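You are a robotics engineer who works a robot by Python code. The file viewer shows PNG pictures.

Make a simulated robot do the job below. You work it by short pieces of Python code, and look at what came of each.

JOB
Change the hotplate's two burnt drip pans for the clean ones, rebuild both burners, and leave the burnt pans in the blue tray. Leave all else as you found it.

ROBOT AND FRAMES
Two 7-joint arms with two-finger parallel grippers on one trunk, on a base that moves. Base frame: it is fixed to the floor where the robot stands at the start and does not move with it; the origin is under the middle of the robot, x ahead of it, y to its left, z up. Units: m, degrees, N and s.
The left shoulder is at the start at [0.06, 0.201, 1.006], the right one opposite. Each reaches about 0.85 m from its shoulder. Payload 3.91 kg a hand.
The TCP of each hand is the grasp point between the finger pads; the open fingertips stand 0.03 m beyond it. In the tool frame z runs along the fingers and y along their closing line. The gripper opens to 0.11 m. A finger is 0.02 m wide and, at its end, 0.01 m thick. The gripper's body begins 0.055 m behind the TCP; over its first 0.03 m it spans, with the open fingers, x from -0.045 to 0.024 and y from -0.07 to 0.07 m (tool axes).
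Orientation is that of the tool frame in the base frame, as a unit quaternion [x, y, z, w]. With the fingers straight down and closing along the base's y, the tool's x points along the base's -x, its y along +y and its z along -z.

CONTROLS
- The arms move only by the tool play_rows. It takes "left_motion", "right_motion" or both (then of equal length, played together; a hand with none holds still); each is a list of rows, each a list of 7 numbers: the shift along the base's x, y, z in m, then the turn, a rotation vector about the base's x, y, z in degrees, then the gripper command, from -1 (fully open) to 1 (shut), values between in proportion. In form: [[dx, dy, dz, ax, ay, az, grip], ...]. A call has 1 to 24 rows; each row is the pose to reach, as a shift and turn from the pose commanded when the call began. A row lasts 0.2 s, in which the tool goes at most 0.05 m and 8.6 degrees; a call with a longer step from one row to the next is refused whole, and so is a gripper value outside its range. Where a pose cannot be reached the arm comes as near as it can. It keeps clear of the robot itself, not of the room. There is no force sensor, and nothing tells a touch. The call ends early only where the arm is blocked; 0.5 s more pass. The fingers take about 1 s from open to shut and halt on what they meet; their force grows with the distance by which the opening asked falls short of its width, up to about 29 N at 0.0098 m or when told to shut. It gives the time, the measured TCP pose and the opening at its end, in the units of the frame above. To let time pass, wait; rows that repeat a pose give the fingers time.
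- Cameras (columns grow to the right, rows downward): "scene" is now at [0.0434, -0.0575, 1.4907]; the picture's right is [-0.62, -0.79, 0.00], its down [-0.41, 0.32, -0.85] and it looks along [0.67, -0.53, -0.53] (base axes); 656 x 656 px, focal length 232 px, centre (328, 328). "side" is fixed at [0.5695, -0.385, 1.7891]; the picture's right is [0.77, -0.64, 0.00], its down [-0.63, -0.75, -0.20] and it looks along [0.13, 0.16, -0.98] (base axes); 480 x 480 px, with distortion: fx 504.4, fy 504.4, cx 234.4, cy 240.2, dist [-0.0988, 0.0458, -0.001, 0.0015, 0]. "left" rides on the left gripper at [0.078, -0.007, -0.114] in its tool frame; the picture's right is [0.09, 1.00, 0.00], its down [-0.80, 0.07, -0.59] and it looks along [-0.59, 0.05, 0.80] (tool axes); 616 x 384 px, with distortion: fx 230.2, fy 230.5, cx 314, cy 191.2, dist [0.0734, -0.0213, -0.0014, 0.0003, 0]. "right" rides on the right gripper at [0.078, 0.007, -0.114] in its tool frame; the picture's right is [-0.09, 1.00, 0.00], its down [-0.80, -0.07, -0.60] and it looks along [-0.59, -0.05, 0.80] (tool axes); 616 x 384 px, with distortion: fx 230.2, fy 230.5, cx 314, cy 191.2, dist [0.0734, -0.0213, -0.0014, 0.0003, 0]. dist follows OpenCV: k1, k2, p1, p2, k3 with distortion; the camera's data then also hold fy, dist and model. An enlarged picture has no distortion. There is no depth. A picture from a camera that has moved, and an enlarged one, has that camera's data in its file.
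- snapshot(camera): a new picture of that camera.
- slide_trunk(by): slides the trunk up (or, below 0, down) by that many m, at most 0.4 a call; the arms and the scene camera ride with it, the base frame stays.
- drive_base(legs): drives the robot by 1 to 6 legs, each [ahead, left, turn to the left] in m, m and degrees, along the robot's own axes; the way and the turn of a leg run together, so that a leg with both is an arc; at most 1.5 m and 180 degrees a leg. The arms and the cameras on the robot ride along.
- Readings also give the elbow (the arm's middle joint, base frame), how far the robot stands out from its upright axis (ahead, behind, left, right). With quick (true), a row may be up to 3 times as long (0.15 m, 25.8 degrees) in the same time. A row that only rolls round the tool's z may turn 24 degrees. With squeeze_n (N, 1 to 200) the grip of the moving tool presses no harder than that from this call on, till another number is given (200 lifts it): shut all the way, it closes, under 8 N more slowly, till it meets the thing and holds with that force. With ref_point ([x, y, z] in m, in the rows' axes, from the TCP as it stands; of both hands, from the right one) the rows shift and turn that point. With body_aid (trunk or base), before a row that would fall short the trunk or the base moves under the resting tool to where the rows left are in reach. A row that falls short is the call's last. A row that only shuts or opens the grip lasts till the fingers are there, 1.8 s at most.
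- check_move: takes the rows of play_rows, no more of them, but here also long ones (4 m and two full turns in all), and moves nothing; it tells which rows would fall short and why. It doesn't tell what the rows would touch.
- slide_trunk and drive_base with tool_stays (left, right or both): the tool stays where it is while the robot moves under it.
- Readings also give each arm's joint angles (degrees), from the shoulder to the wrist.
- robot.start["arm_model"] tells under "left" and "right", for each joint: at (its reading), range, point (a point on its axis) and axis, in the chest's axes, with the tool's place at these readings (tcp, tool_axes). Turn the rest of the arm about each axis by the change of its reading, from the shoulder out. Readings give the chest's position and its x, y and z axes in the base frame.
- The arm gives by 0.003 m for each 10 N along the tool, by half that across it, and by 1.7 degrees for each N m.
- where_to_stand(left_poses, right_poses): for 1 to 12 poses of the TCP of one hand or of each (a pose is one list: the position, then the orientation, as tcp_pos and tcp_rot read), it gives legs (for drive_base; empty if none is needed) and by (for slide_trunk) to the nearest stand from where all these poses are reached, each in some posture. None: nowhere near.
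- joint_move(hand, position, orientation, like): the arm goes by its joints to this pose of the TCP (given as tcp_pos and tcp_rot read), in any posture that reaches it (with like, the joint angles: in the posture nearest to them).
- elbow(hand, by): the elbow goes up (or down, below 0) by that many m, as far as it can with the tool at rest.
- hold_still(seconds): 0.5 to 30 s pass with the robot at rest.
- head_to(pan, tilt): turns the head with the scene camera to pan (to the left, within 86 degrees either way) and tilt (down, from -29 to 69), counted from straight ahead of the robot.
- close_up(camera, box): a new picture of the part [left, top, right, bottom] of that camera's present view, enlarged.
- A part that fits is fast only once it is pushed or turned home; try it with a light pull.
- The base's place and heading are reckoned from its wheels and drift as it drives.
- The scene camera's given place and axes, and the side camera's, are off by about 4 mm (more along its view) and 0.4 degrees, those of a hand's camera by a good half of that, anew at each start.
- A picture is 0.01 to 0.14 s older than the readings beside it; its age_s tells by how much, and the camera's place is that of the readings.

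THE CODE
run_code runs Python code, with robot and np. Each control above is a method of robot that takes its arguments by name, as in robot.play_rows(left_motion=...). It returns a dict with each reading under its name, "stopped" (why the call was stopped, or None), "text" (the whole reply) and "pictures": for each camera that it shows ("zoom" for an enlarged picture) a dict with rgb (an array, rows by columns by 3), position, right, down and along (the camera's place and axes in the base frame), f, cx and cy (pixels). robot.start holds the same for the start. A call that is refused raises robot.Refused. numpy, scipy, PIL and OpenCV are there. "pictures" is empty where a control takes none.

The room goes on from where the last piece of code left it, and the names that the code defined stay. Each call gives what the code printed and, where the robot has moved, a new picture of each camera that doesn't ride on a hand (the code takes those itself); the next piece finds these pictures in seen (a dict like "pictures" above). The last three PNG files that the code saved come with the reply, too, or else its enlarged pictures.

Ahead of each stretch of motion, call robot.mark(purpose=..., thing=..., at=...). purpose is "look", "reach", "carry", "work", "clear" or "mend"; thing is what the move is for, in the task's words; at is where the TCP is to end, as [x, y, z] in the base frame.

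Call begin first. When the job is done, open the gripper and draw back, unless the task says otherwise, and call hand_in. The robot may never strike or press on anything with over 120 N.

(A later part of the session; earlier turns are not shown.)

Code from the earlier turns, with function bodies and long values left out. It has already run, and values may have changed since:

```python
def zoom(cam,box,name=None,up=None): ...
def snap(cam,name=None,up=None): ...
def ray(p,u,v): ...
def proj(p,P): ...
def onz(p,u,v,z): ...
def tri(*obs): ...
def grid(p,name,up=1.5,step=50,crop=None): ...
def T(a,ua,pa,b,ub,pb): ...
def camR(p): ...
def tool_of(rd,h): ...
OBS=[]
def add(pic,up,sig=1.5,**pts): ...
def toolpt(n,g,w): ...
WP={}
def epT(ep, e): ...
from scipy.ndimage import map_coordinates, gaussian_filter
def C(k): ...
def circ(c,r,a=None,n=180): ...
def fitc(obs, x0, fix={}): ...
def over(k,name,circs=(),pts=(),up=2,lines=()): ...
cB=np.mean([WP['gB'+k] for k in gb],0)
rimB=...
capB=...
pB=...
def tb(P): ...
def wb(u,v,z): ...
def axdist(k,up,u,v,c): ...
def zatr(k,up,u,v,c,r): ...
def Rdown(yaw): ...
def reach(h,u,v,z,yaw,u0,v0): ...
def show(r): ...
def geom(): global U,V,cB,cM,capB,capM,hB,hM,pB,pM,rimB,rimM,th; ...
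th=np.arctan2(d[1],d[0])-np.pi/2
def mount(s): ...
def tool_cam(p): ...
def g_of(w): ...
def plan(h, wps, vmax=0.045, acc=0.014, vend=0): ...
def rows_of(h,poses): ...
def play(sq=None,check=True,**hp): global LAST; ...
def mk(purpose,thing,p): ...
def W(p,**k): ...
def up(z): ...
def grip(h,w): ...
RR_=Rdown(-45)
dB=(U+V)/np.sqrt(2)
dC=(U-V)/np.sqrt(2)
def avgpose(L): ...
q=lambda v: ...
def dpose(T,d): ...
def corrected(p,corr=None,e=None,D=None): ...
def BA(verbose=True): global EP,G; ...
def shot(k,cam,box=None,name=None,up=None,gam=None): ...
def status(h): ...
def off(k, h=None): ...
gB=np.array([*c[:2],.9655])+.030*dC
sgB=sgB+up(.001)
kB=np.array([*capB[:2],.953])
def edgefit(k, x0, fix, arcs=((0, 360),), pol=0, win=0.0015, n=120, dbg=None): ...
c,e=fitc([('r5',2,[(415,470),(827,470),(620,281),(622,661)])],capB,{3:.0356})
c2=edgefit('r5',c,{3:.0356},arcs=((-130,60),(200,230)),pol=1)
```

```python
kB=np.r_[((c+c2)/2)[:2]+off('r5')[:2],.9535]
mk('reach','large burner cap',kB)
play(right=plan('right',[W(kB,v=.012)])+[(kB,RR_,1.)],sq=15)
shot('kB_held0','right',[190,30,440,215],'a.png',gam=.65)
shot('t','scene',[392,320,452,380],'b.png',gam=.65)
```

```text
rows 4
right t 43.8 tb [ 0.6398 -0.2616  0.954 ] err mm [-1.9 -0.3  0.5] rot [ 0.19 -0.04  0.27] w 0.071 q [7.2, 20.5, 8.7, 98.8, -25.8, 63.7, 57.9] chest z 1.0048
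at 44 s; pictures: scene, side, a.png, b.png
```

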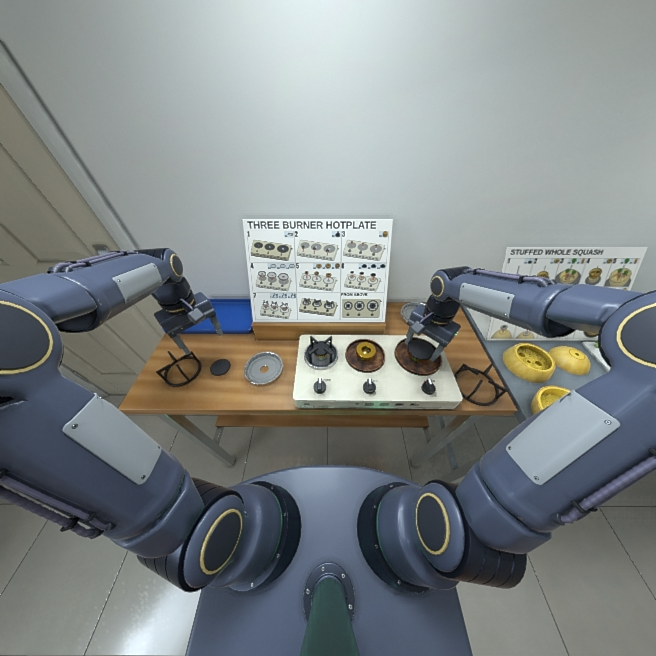

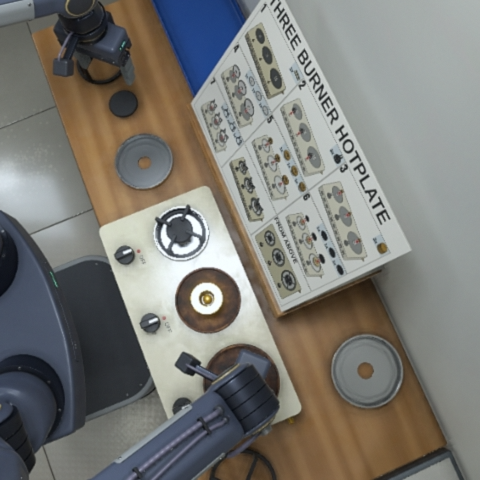

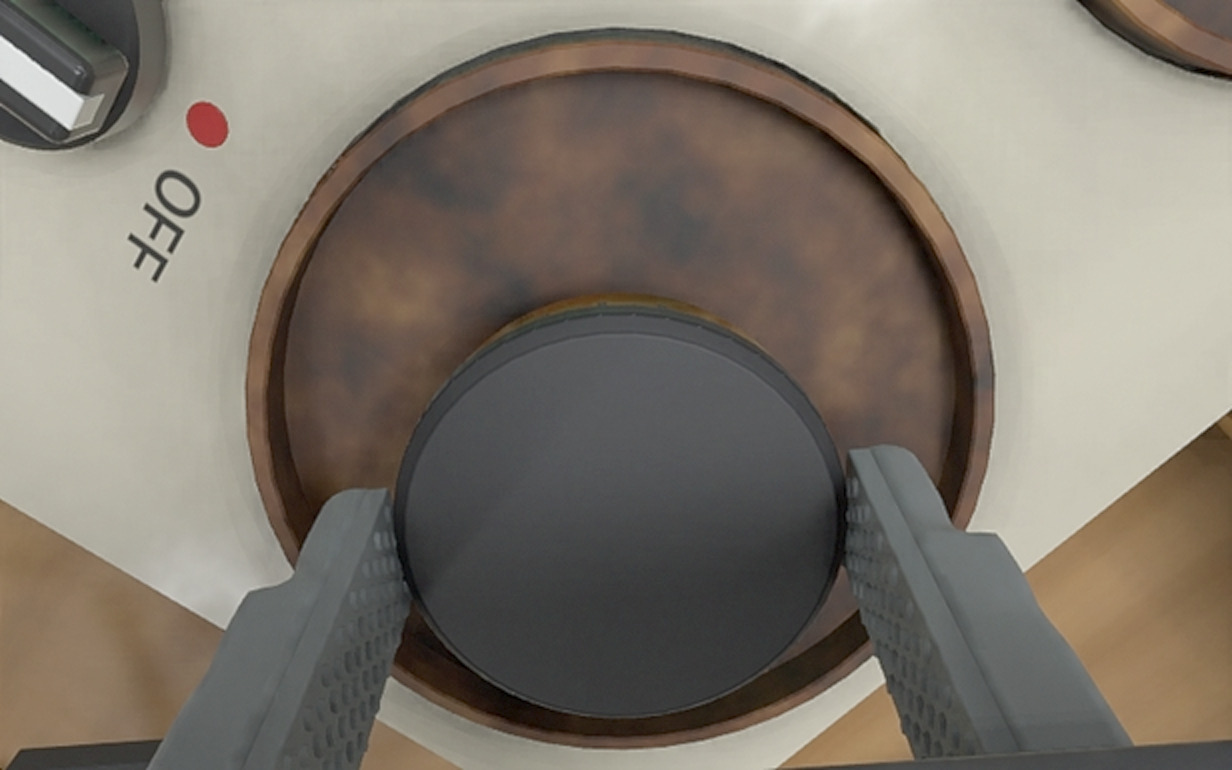

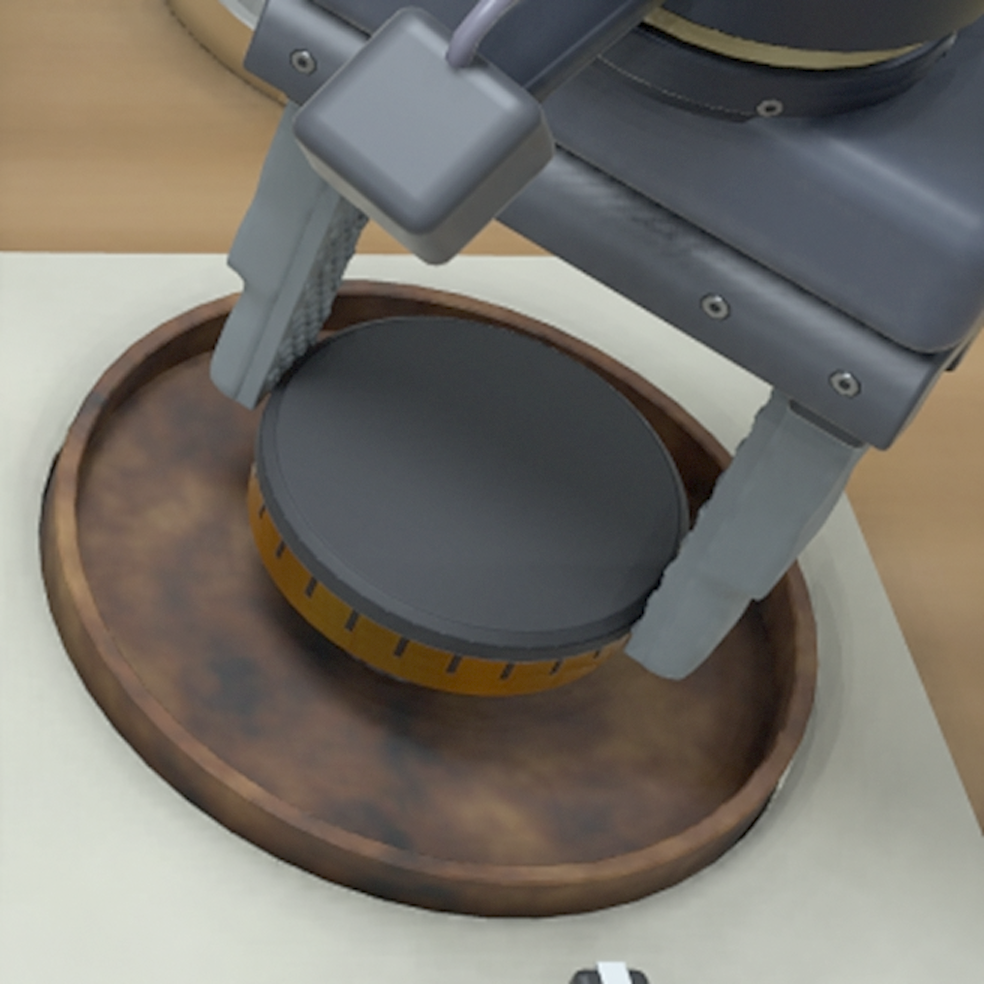

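```python
skB=wb(.69,-.44,kB[2]-.0803)
mk('carry','large burner cap',skB)
play(right=plan('right',[W(kB+up(.012),v=.012,r=0),W(kB+up(.032),r=.015,r2=.025),W(np.r_[skB[:2],kB[2]+.022],r=.035,r2=.04),W(skB+up(.012),r=0),W(skB,v=.005)]))
shot('r6','right',[190,30,440,215],'a.png',gam=.65)
shot('sd_hB','side',[195,337,285,427],'b.png',gam=.7)
shot('sc_hB','scene',[392,320,452,380],'c.png',gam=.7)
```

```text
rows 12
right t 46.7 tb [ 0.6883 -0.4397  0.8752] err mm [-1.7  0.3  2. ] rot [0.14 0.04 0.3 ] w 0.0708 q [26.4, 35.1, 3.7, 78.6, -23.6, 60.2, 31.9] chest z 1.0045
at 47 s; pictures: scene, side, a.png, b.png, c.png
```

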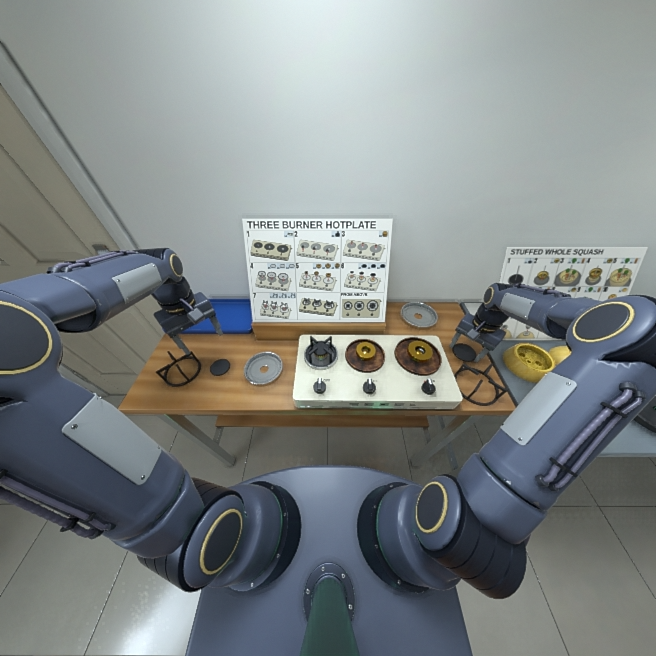

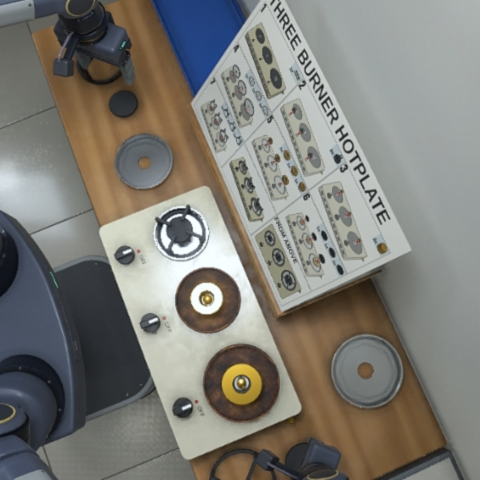

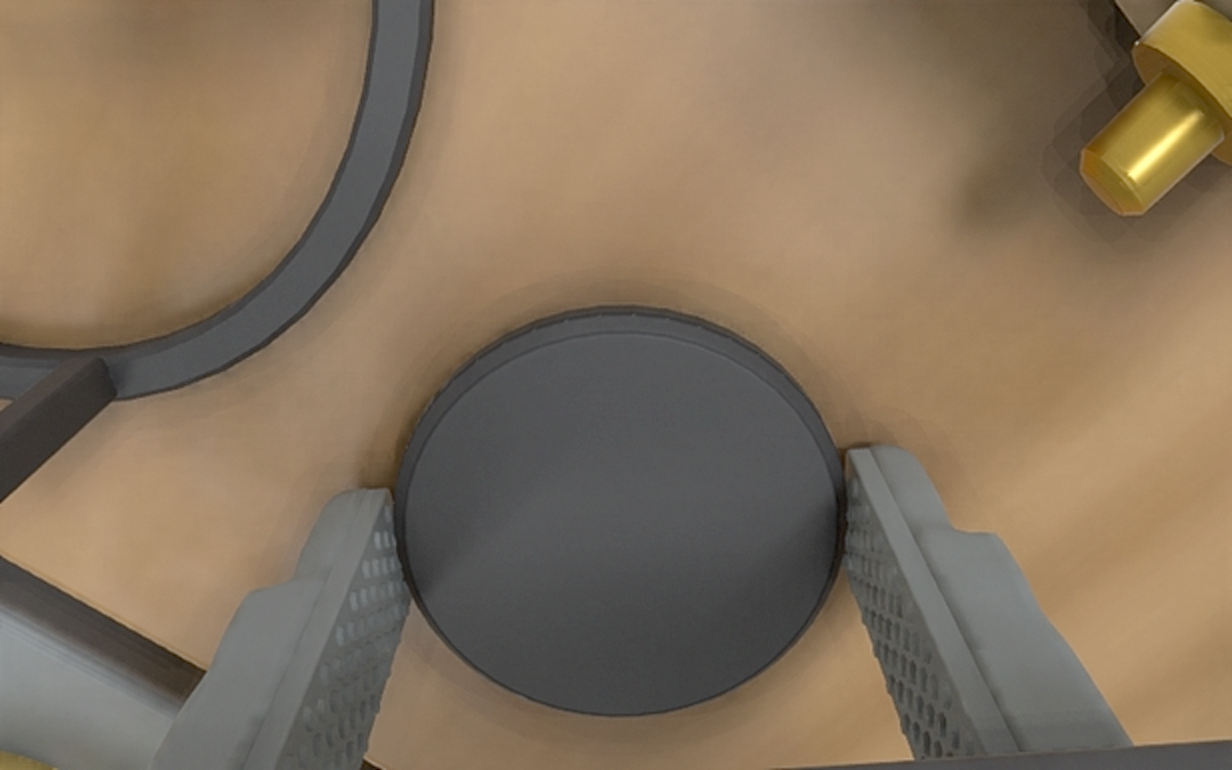

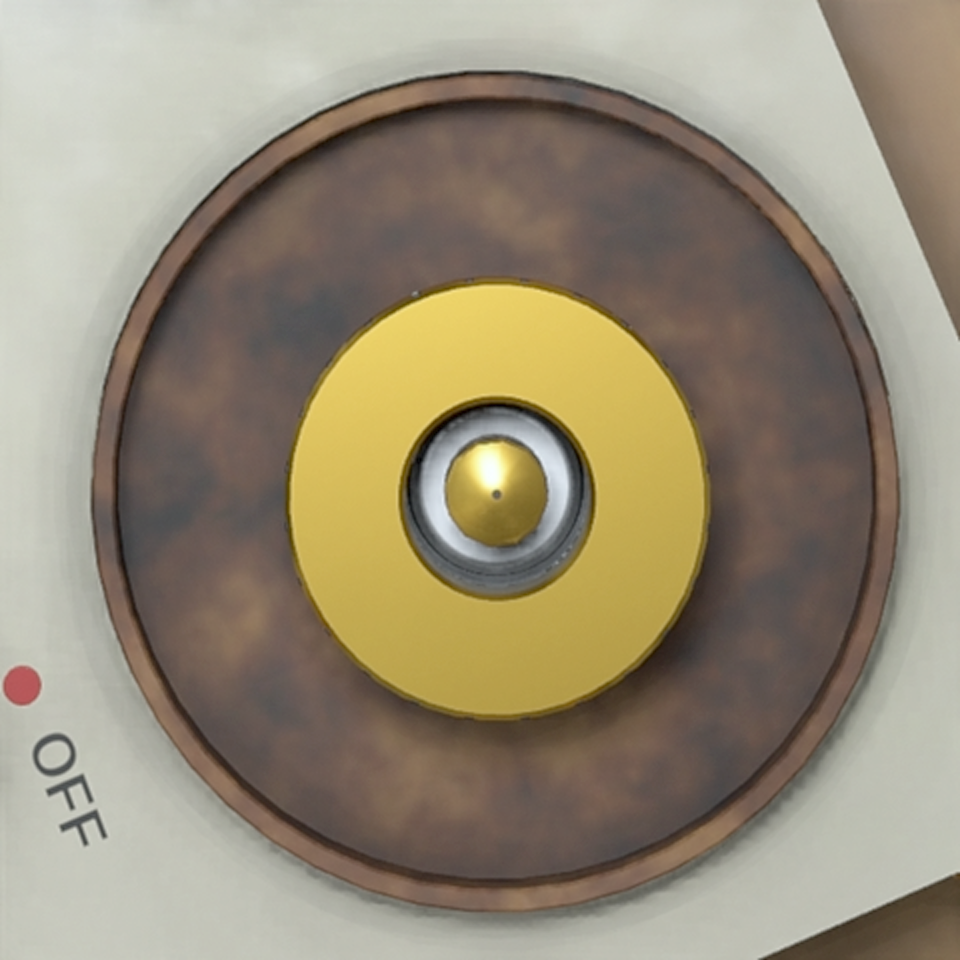

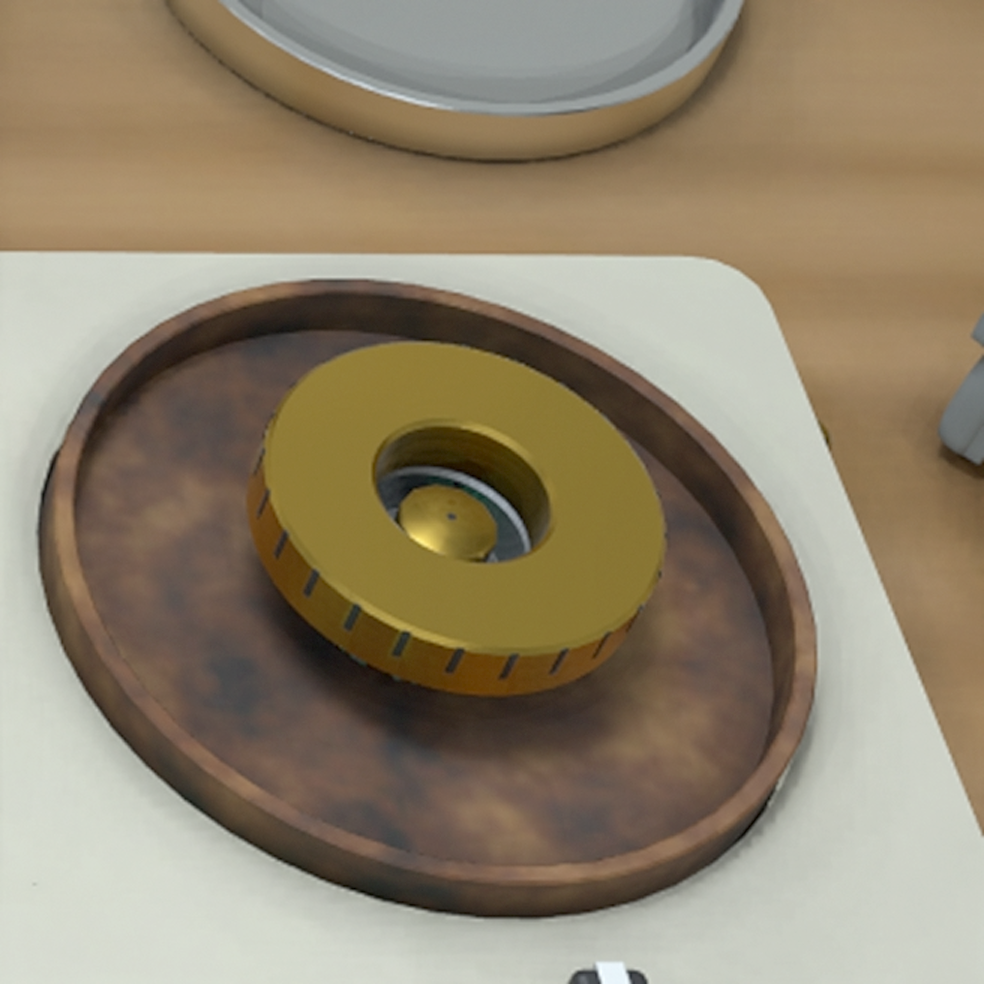

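```python
jB=tri((C('sd_hB'),496.5/2,494/2),(C('sc_hB'),451.5/1.5,516/1.5)); print('jet',jB)
hdB,e=fitc([('sd_hB',2,[(286,498),(711,498),(498,277),(498,720)])],[*cB[:2],.925,.034],{2:.9245}); print('head',hdB,e)
skB=skB+up(.001)
mk('clear','large burner cap',skB+up(.03))
play(right=[(skB,RR_,g_of(.092))],check=False)
shot('r7','right',[190,30,440,215],'b.png',gam=.65)
hB_=np.r_[kB[:2],.941]
mk('reach','large burner head',hB_)
play(right=plan('right',[W(skB+up(.012),v=.012,r=0),W(np.r_[skB[:2],.985],r=.045,r2=.045),W(np.r_[kB[:2],.988],r=.03,r2=.018),W(hB_+up(.028))]))
shot('r8','right',[190,30,440,215],'a.png',gam=.8)
```

```text
jet (array([ 0.5326, -0.4424,  0.918 ]), [0.0002, 0.0002])
head [ 0.533  -0.4423  0.9245  0.034 ] [-0.08 -0.08  0.08  0.08]
rows 1
right t 47.4 tb [ 0.6889 -0.4396  0.8762] err mm [-1.1  0.4  2. ] rot [0.2  0.09 0.31] w 0.0917 q [26.3, 35.0, 3.7, 78.6, -23.6, 60.4, 31.9] chest z 1.0045
rows 10
right t 49.8 tb [ 0.6401 -0.2595  0.9688] err mm [-1.6  1.8 -0.2] rot [-0.09  0.14  0.19] w 0.0917 q [6.7, 19.5, 9.5, 97.7, -25.6, 66.2, 58.3] chest z 1.0049
at 50 s; pictures: scene, side, b.png, a.png
```

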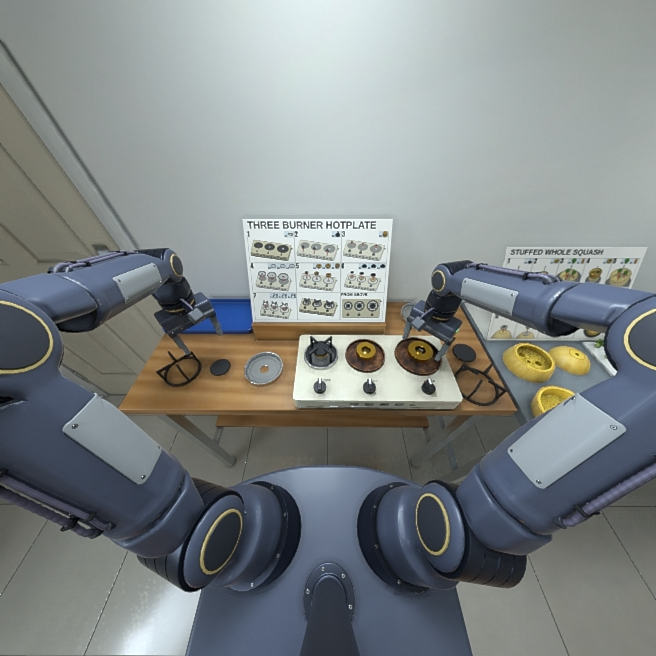

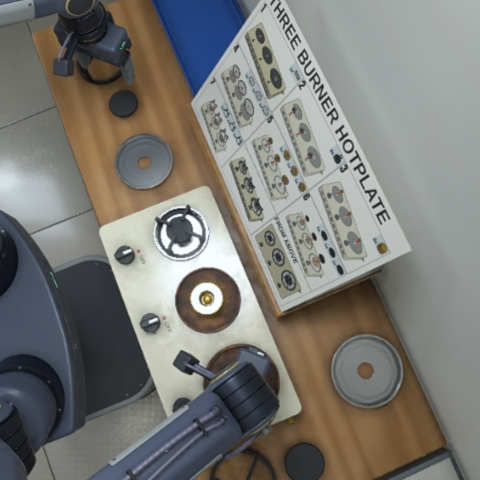

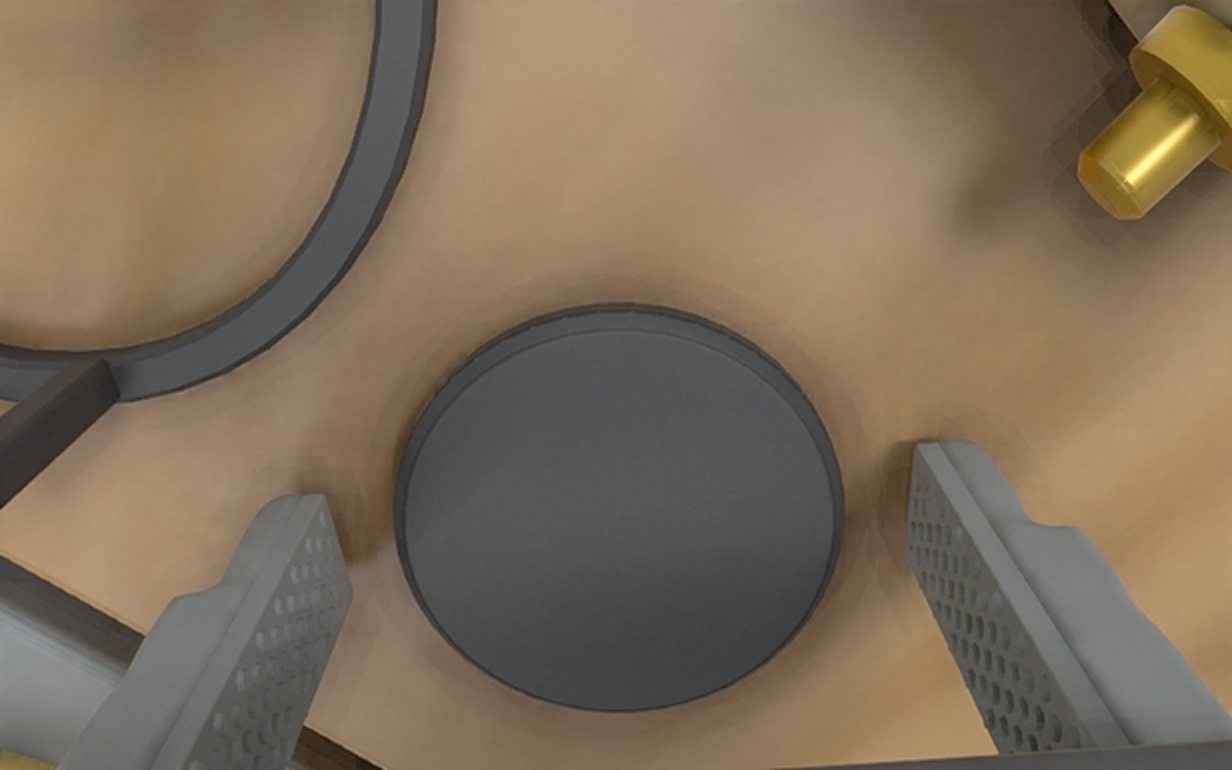

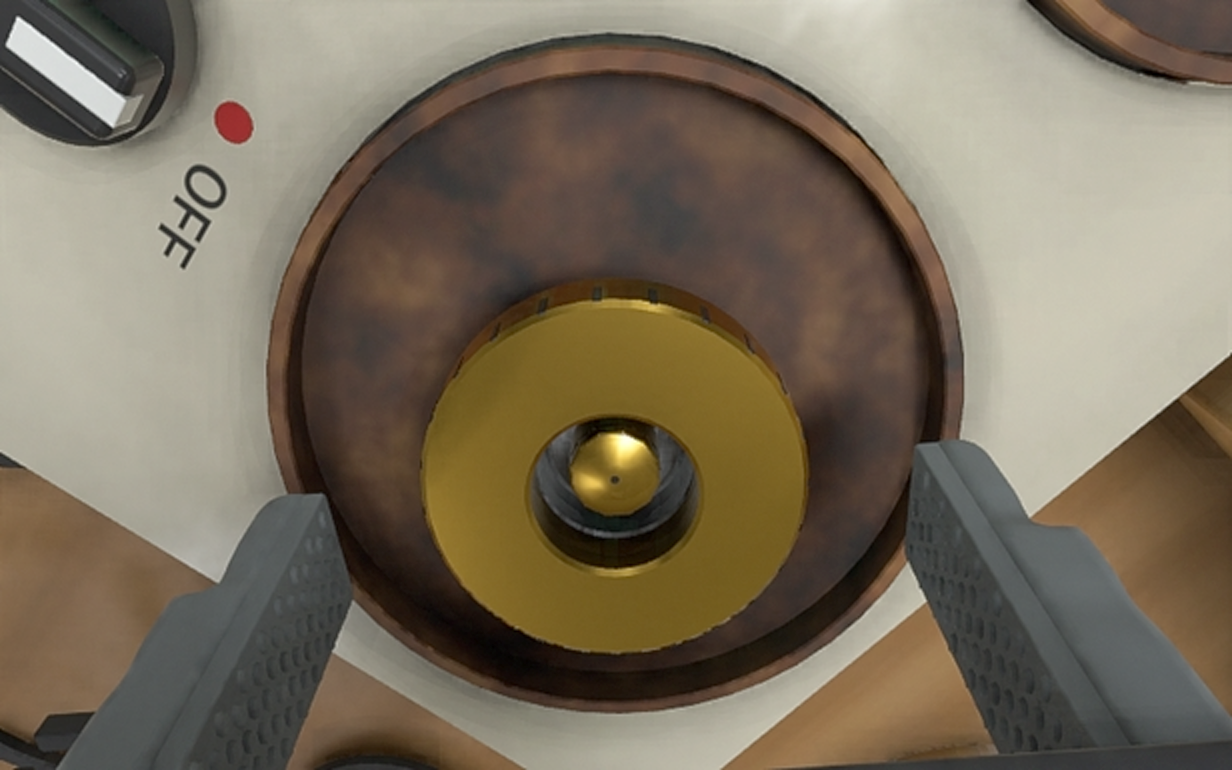

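```python
add('r8',2,dotB=(233.5,122),jetB=(614.5,480),kBn=(15,31),kBf=(118,113)); add('sd_hB',2,jetB=(496.5,494)); add('sc_hB',1.5,jetB=(451.5,516))
add('sd_hM',2,jetM=(472,463.5)); add('sc_hM',1.5,jetM=(463,466),kMf=(530,949))
add('l6',2,dotM=(983,68),kMf=(1096,58)); OBS[:]=[o for o in OBS if not(o[0]=='l6' and o[1]=='kMf')]
BA(); print(WP['jetB'],WP['jetM'],tb(WP['jetB']),tb(WP['jetM']))
c,e=fitc([('r8',2,[(421,475),(808,470),(615,654),(615,298)])],hdB,{3:.034}); print(c,e,tb(c),off('r8'))
```

```text
rms 0.4001603081800754
  out l_a v2l [-3.0342  0.6818]
scene [-0.799   1.6604  1.9579] [-0.0831 -0.4452 -0.2907] sd [0.9559 1.159  1.0612] [0.115  0.0992 0.1002]
side [-0.2926  2.5407 -3.4286] [-0.0709 -0.2364  0.1633] sd [1.7556 1.575  1.2745] [0.1064 0.13   0.0911]
left [1.9274 1.3294 0.9638] [0.003  0.3097 0.014 ] sd [0.1325 0.3948 0.6063] [0.1003 0.0727 0.051 ]
right [-0.8355  0.8846  0.897 ] [ 0.05   -0.1536  0.0398] sd [0.1287 0.3921 0.6066] [0.0978 0.0691 0.0527]
EP [ 0.0012 -0.0002  0.0003] G [ 0.0236  0.0252  0.0459 -0.0643  0.0233  0.0095  0.0301  0.001   0.0055  0.016  -0.0484]
('left', 0) [ 0.0795  0.3478 -0.0483] [-0.014   0.0072 -0.0344]
('left', 1) [ 0.4941 -0.0575 -0.0049] [-0.0172 -0.0306  0.0449]
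('left', 2) [ 0.1145 -0.2991  0.0067] [-0.0119 -0.0096 -0.0038]
('left', 3) [-0.2836 -0.6624  0.0826] [0.0037 0.0232 0.0084]
('left', 19.3) [-0.3617 -0.1231 -0.0158] [-0.0058  0.0148  0.0103]
('right', 0) [-0.1973 -0.0899  0.1097] [-0.0342 -0.0116  0.0245]
('right', 1) [-0.0686  0.1314 -0.068 ] [0.0184 0.0128 0.0156]
('right', 33.2) [ 0.2109  0.125  -0.0146] [ 0.0066  0.0021 -0.0013]
('right', 41.3) [ 0.141   0.3307 -0.156 ] [ 0.0045 -0.0132 -0.0197]
('right', 49.8) [-0.0323  0.3345  0.0688] [ 0.007   0.0018 -0.014 ]
('scene', 0) [ 0.3354 -0.3875 -0.2669] [-0.0373 -0.0018  0.0384]
('scene', 1) [-0.3369  0.1979  0.3332] [ 0.0173  0.0102 -0.0094]
('scene', 26.6) [-0.072   0.0663 -0.0384] [0.025  0.0257 0.0182]
('scene', 46.7) [ 0.0275 -0.0016  0.0163] [-0.0039 -0.0113  0.0054]
dotB [ 0.4524 -0.4171  0.8949] [0.3455 0.2891 0.8121]
dotM [ 0.4996 -0.2695  0.8952] [0.3466 0.3088 0.8828]
dotS [ 0.5392 -0.1454  0.8941] [0.4175 0.5563 1.2335]
kBf [ 0.4449 -0.4148  0.9241] [0.332  0.2718 0.7308]
kBn [ 0.4305 -0.4101  0.9238] [0.3442 0.2744 0.7248]
kMf [ 0.4922 -0.2672  0.9238] [0.3581 0.3173 0.7615]
kMn [ 0.4775 -0.2623  0.9239] [0.3636 0.3253 0.7631]
kSf [ 0.532  -0.1432  0.9236] [0.4174 0.4133 0.8665]
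kSn [ 0.5173 -0.1386  0.9238] [0.4569 0.4233 0.8818]
pbh [ 0.7184 -0.5772  0.8435] [0.8631 0.8317 1.4348]
pmh [0.6567 0.0029 0.8427] [0.8111 0.8134 1.4095]
[ 0.5324 -0.4426  0.9186] [ 0.5795 -0.295   0.9178] [ 0.6409 -0.2617  0.9186] [ 0.6414 -0.1067  0.9178]
[ 0.5324 -0.4428  0.9249  0.034 ] [-0.1  -0.1   0.08  0.11] [ 0.6411 -0.2619  0.9249] [ 0.0007 -0.0018  0.    ]
at 50 s; pictures: none, as the robot has not moved
```

```python
hB_=wb(.6421,-.2626,.941)
mk('reach','large burner head',hB_)
play(right=plan('right',[W(hB_,v=.012)])+[(hB_,RR_,1.)],sq=200)
shot('hB_held0','right',[190,30,440,215],'a.png',gam=.8)
```

```text
rows 4
right t 52.2 tb [ 0.641  -0.2618  0.9408] err mm [-1.1  0.8 -0.2] rot [-0.06  0.26  0.2 ] w 0.0654 q [7.6, 21.8, 8.4, 99.7, -26.6, 61.7, 58.5] chest z 1.0049
at 52 s; pictures: scene, side, a.png
```

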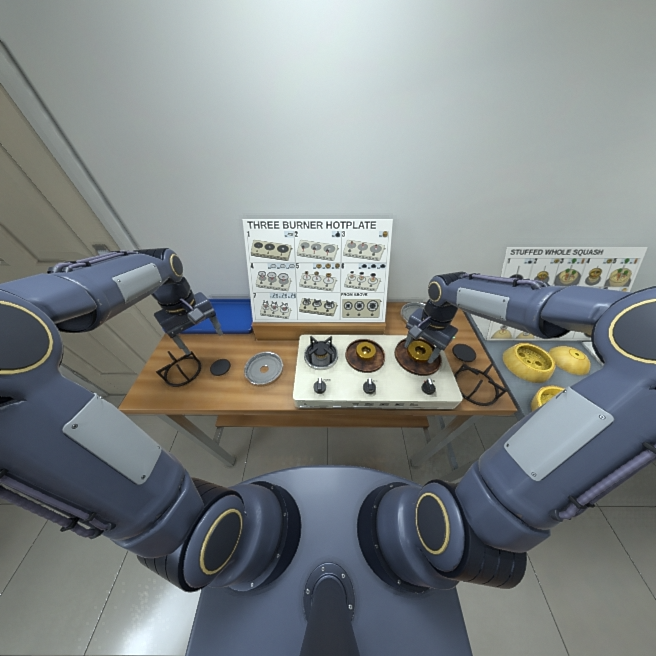

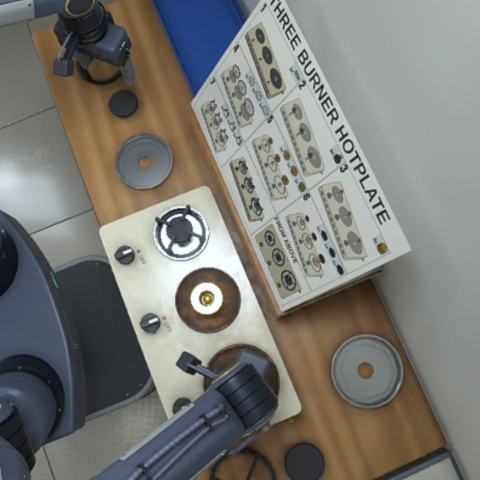

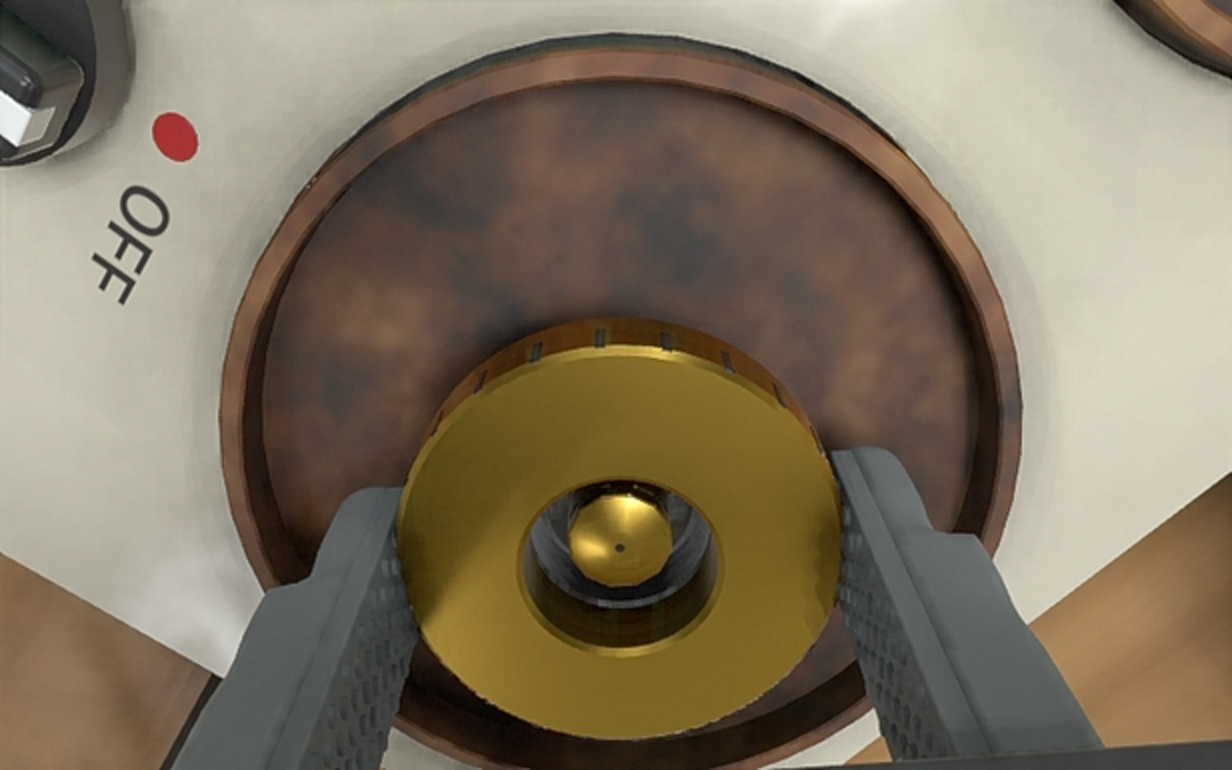

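```python
shB=wb(.77,-.46,hB_[2]-.054)
mk('carry','large burner head',shB)
play(right=plan('right',[W(hB_+up(.006),v=.004)]),check=False)
shot('r9','right',[190,30,440,215],'a.png',gam=.8)
```

```text
rows 2
right t 52.9 tb [ 0.6414 -0.2626  0.9477] err mm [-0.7  0.   0.7] rot [-0.06  0.37  0.19] w 0.0654 q [7.3, 21.5, 8.6, 98.9, -26.3, 63.0, 58.3] chest z 1.0049
at 53 s; pictures: scene, side, a.png
```

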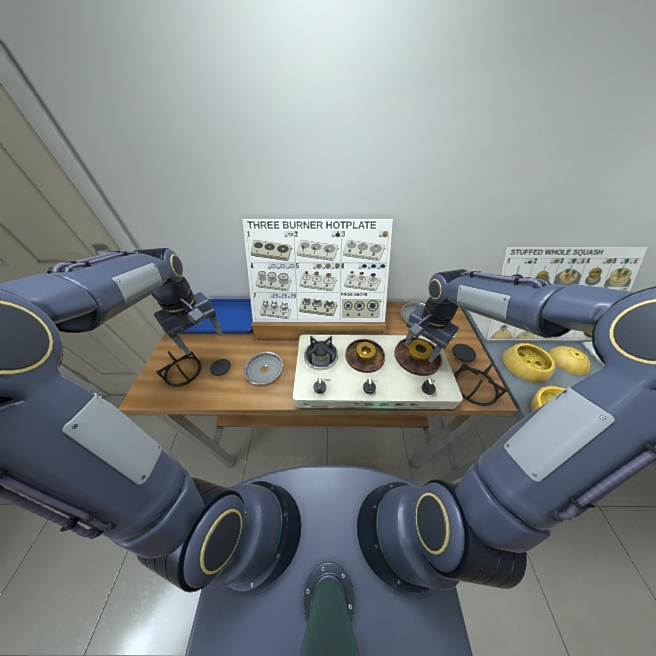

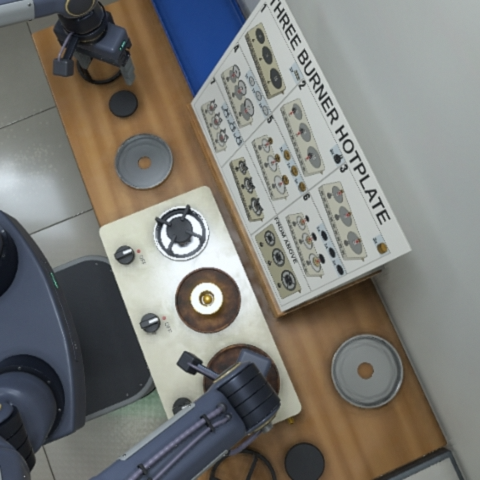

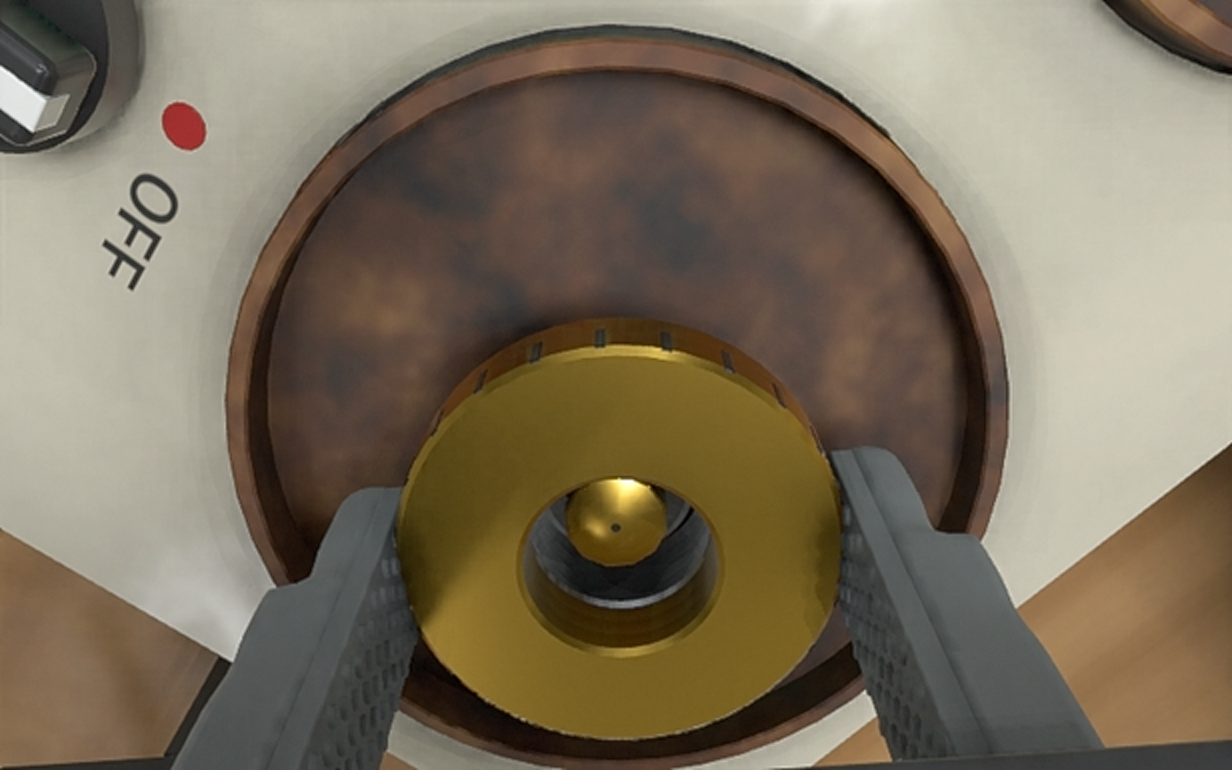

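```python
shB=wb(.77,-.46,hB_[2]-.0545)
play(right=plan('right',[W(hB_+up(.032),v=.012,r=0),W(hB_+up(.052),r=.018,r2=.03),W(np.r_[shB[:2],hB_[2]+.035],r=.04,r2=.04),W(shB+up(.012),r=0),W(shB,v=.005)]))
shot('r10','right',[190,30,440,215],'a.png',gam=.8)
shot('sd_sB','side',[195,337,285,427],'b.png',gam=.7)
shot('sc_sB','scene',[392,320,452,380],'c.png',gam=.7)
```

```text
rows 14
right t 56.0 tb [ 0.7697 -0.4603  0.8877] err mm [-0.3 -0.3  1.2] rot [-0.03  0.15  0.18] w 0.0654 q [24.4, 48.6, 5.4, 51.5, -23.8, 73.9, 29.1] chest z 1.006
at 56 s; pictures: scene, side, a.png, b.png, c.png
```

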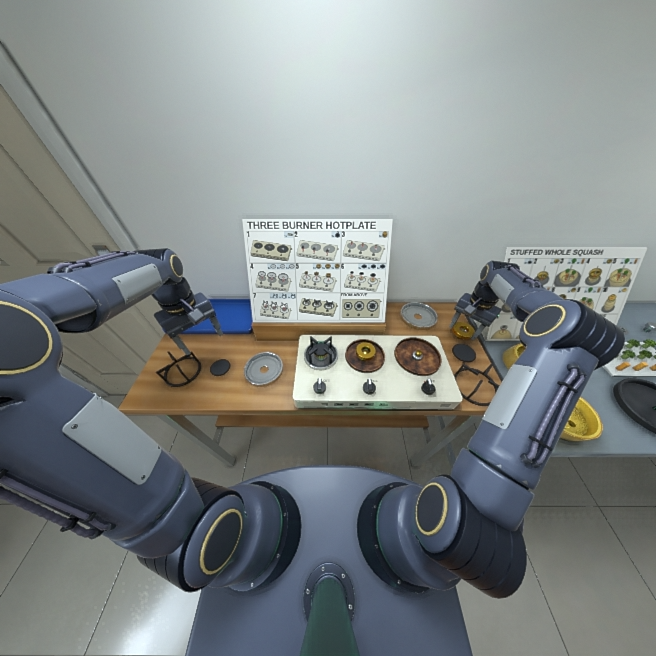

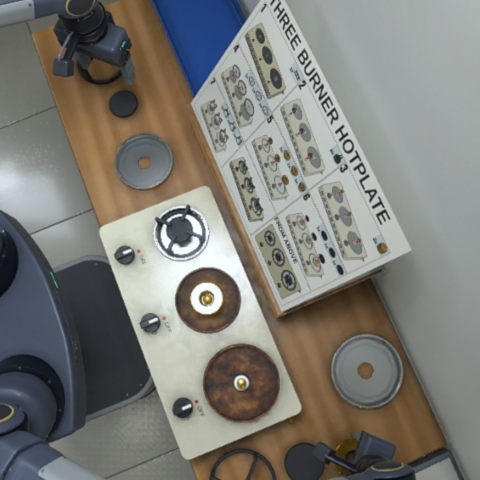

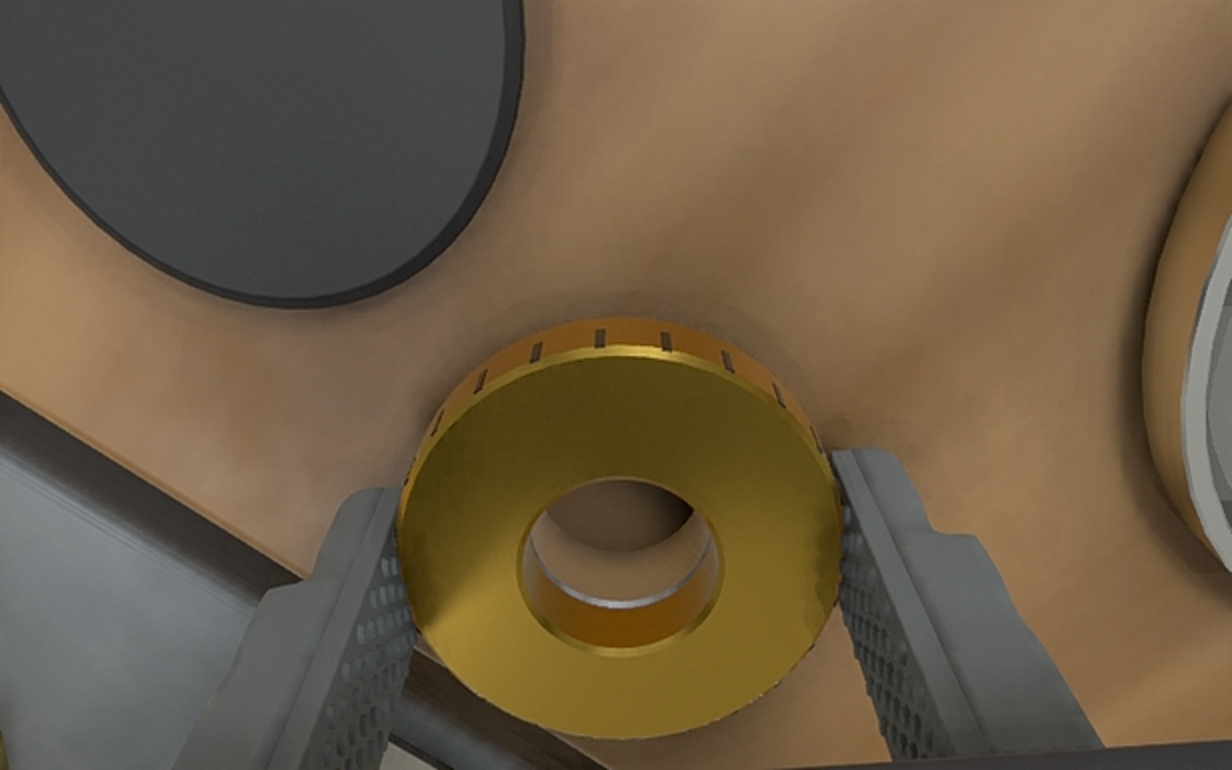

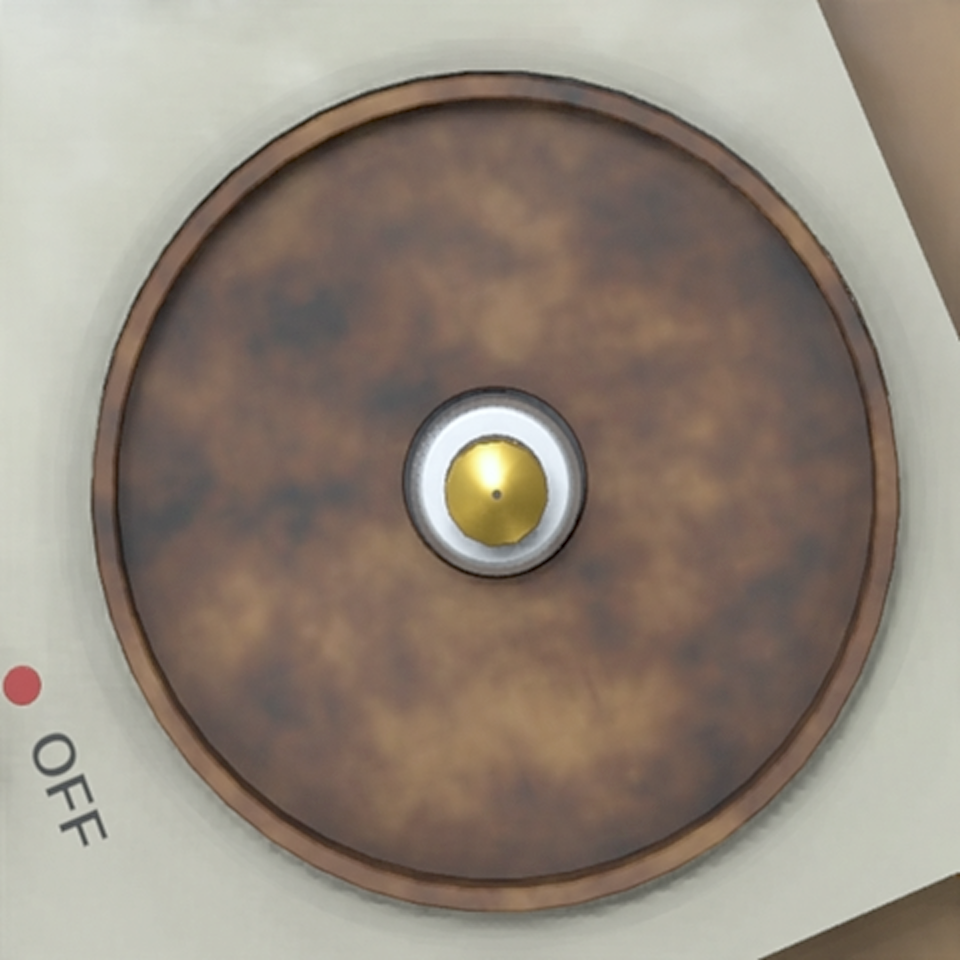

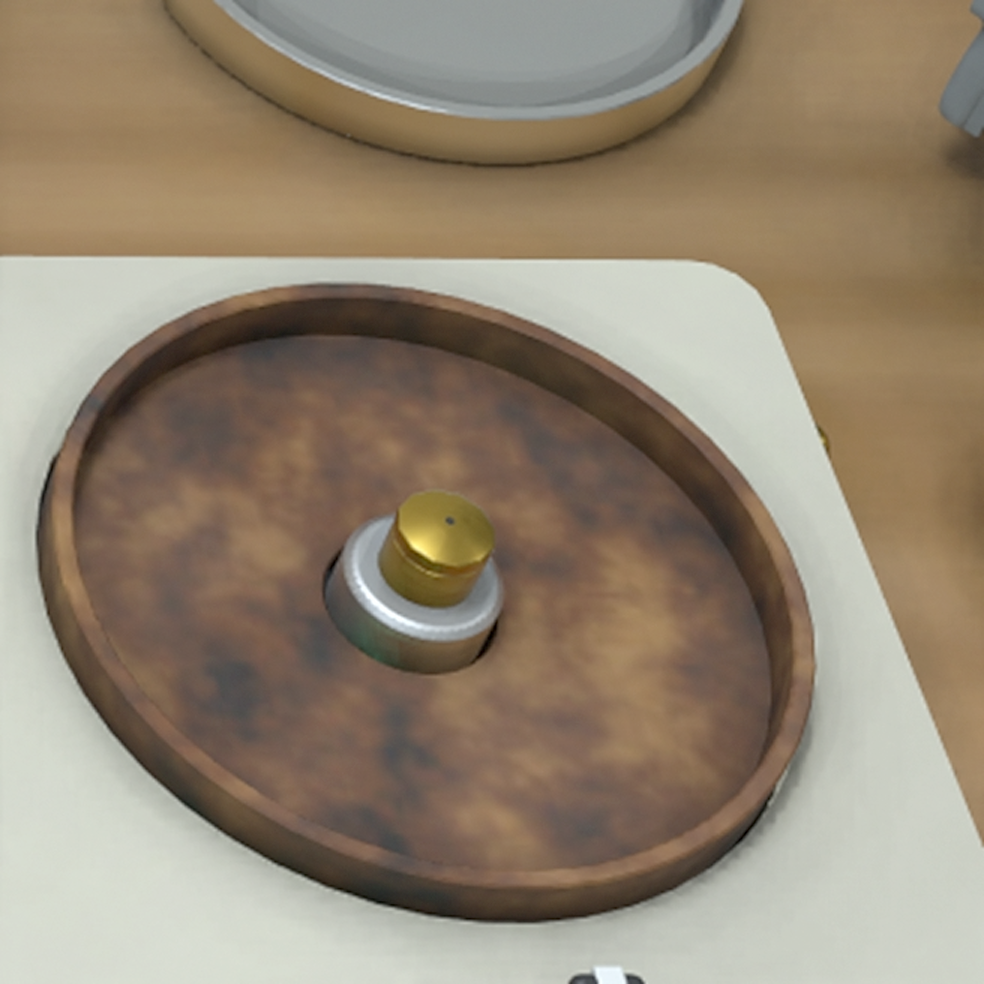

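```python
mk('clear','large burner head',shB+up(.03))
play(right=[(shB,RR_,g_of(.09))],check=False)
shot('r11','right',[190,30,440,215],'b.png',gam=.8)
geom()
nB=np.r_[pB[:2],pB[2]-.0075+.03]-.0637*dB
mk('reach','clean large drip pan',nB)
play(right=plan('right',[W(shB+up(.02),v=.015,r=0),W(shB+up(.04),r=.018,r2=.03),W(nB+up(.042),r=.03,r2=.015,g=g_of(.026)),W(nB+up(.024))]))
shot('r12','right',[250,20,560,215],'a.png',gam=.8)
over('r12','c.png',[pB],pts=[WP['pbh']])
```

```text
rows 1
right t 57.0 tb [ 0.7695 -0.461   0.8859] err mm [-0.5 -1.  -0.6] rot [-0.02  0.34  0.13] w 0.0904 q [24.5, 48.7, 5.4, 51.4, -23.8, 73.9, 29.1] chest z 1.0059
cB [ 0.5325 -0.4426  0.947 ] [ 0.6411 -0.2617  0.947 ]
cM [ 0.5796 -0.295   0.9471] [ 0.6416 -0.1068  0.9471]
rimB [ 0.5326 -0.4423  0.9039  0.066 ] [ 0.6411 -0.2614  0.9039]
rimM [ 0.5795 -0.2952  0.9032  0.058 ] [ 0.6415 -0.107   0.9032]
capB [ 0.5326 -0.4426  0.9297  0.0358] [ 0.6412 -0.2617  0.9297]
capM [ 0.5795 -0.2949  0.9294  0.03  ] [ 0.6414 -0.1066  0.9294]
pB [ 0.7187 -0.5776  0.8542  0.0658] [ 0.8593 -0.3343  0.8542]
pM [0.6566 0.0028 0.8542 0.0577] [0.6253 0.2004 0.8542]
rows 7
right t 58.9 tb [ 0.814  -0.3805  0.9004] err mm [-0.3 -1.1 -0.4] rot [0.02 0.18 0.12] w 0.0256 q [15.7, 53.1, 6.8, 45.9, -25.7, 78.1, 37.7] chest z 1.0059
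at 59 s; pictures: scene, side, b.png, a.png, c.png
```

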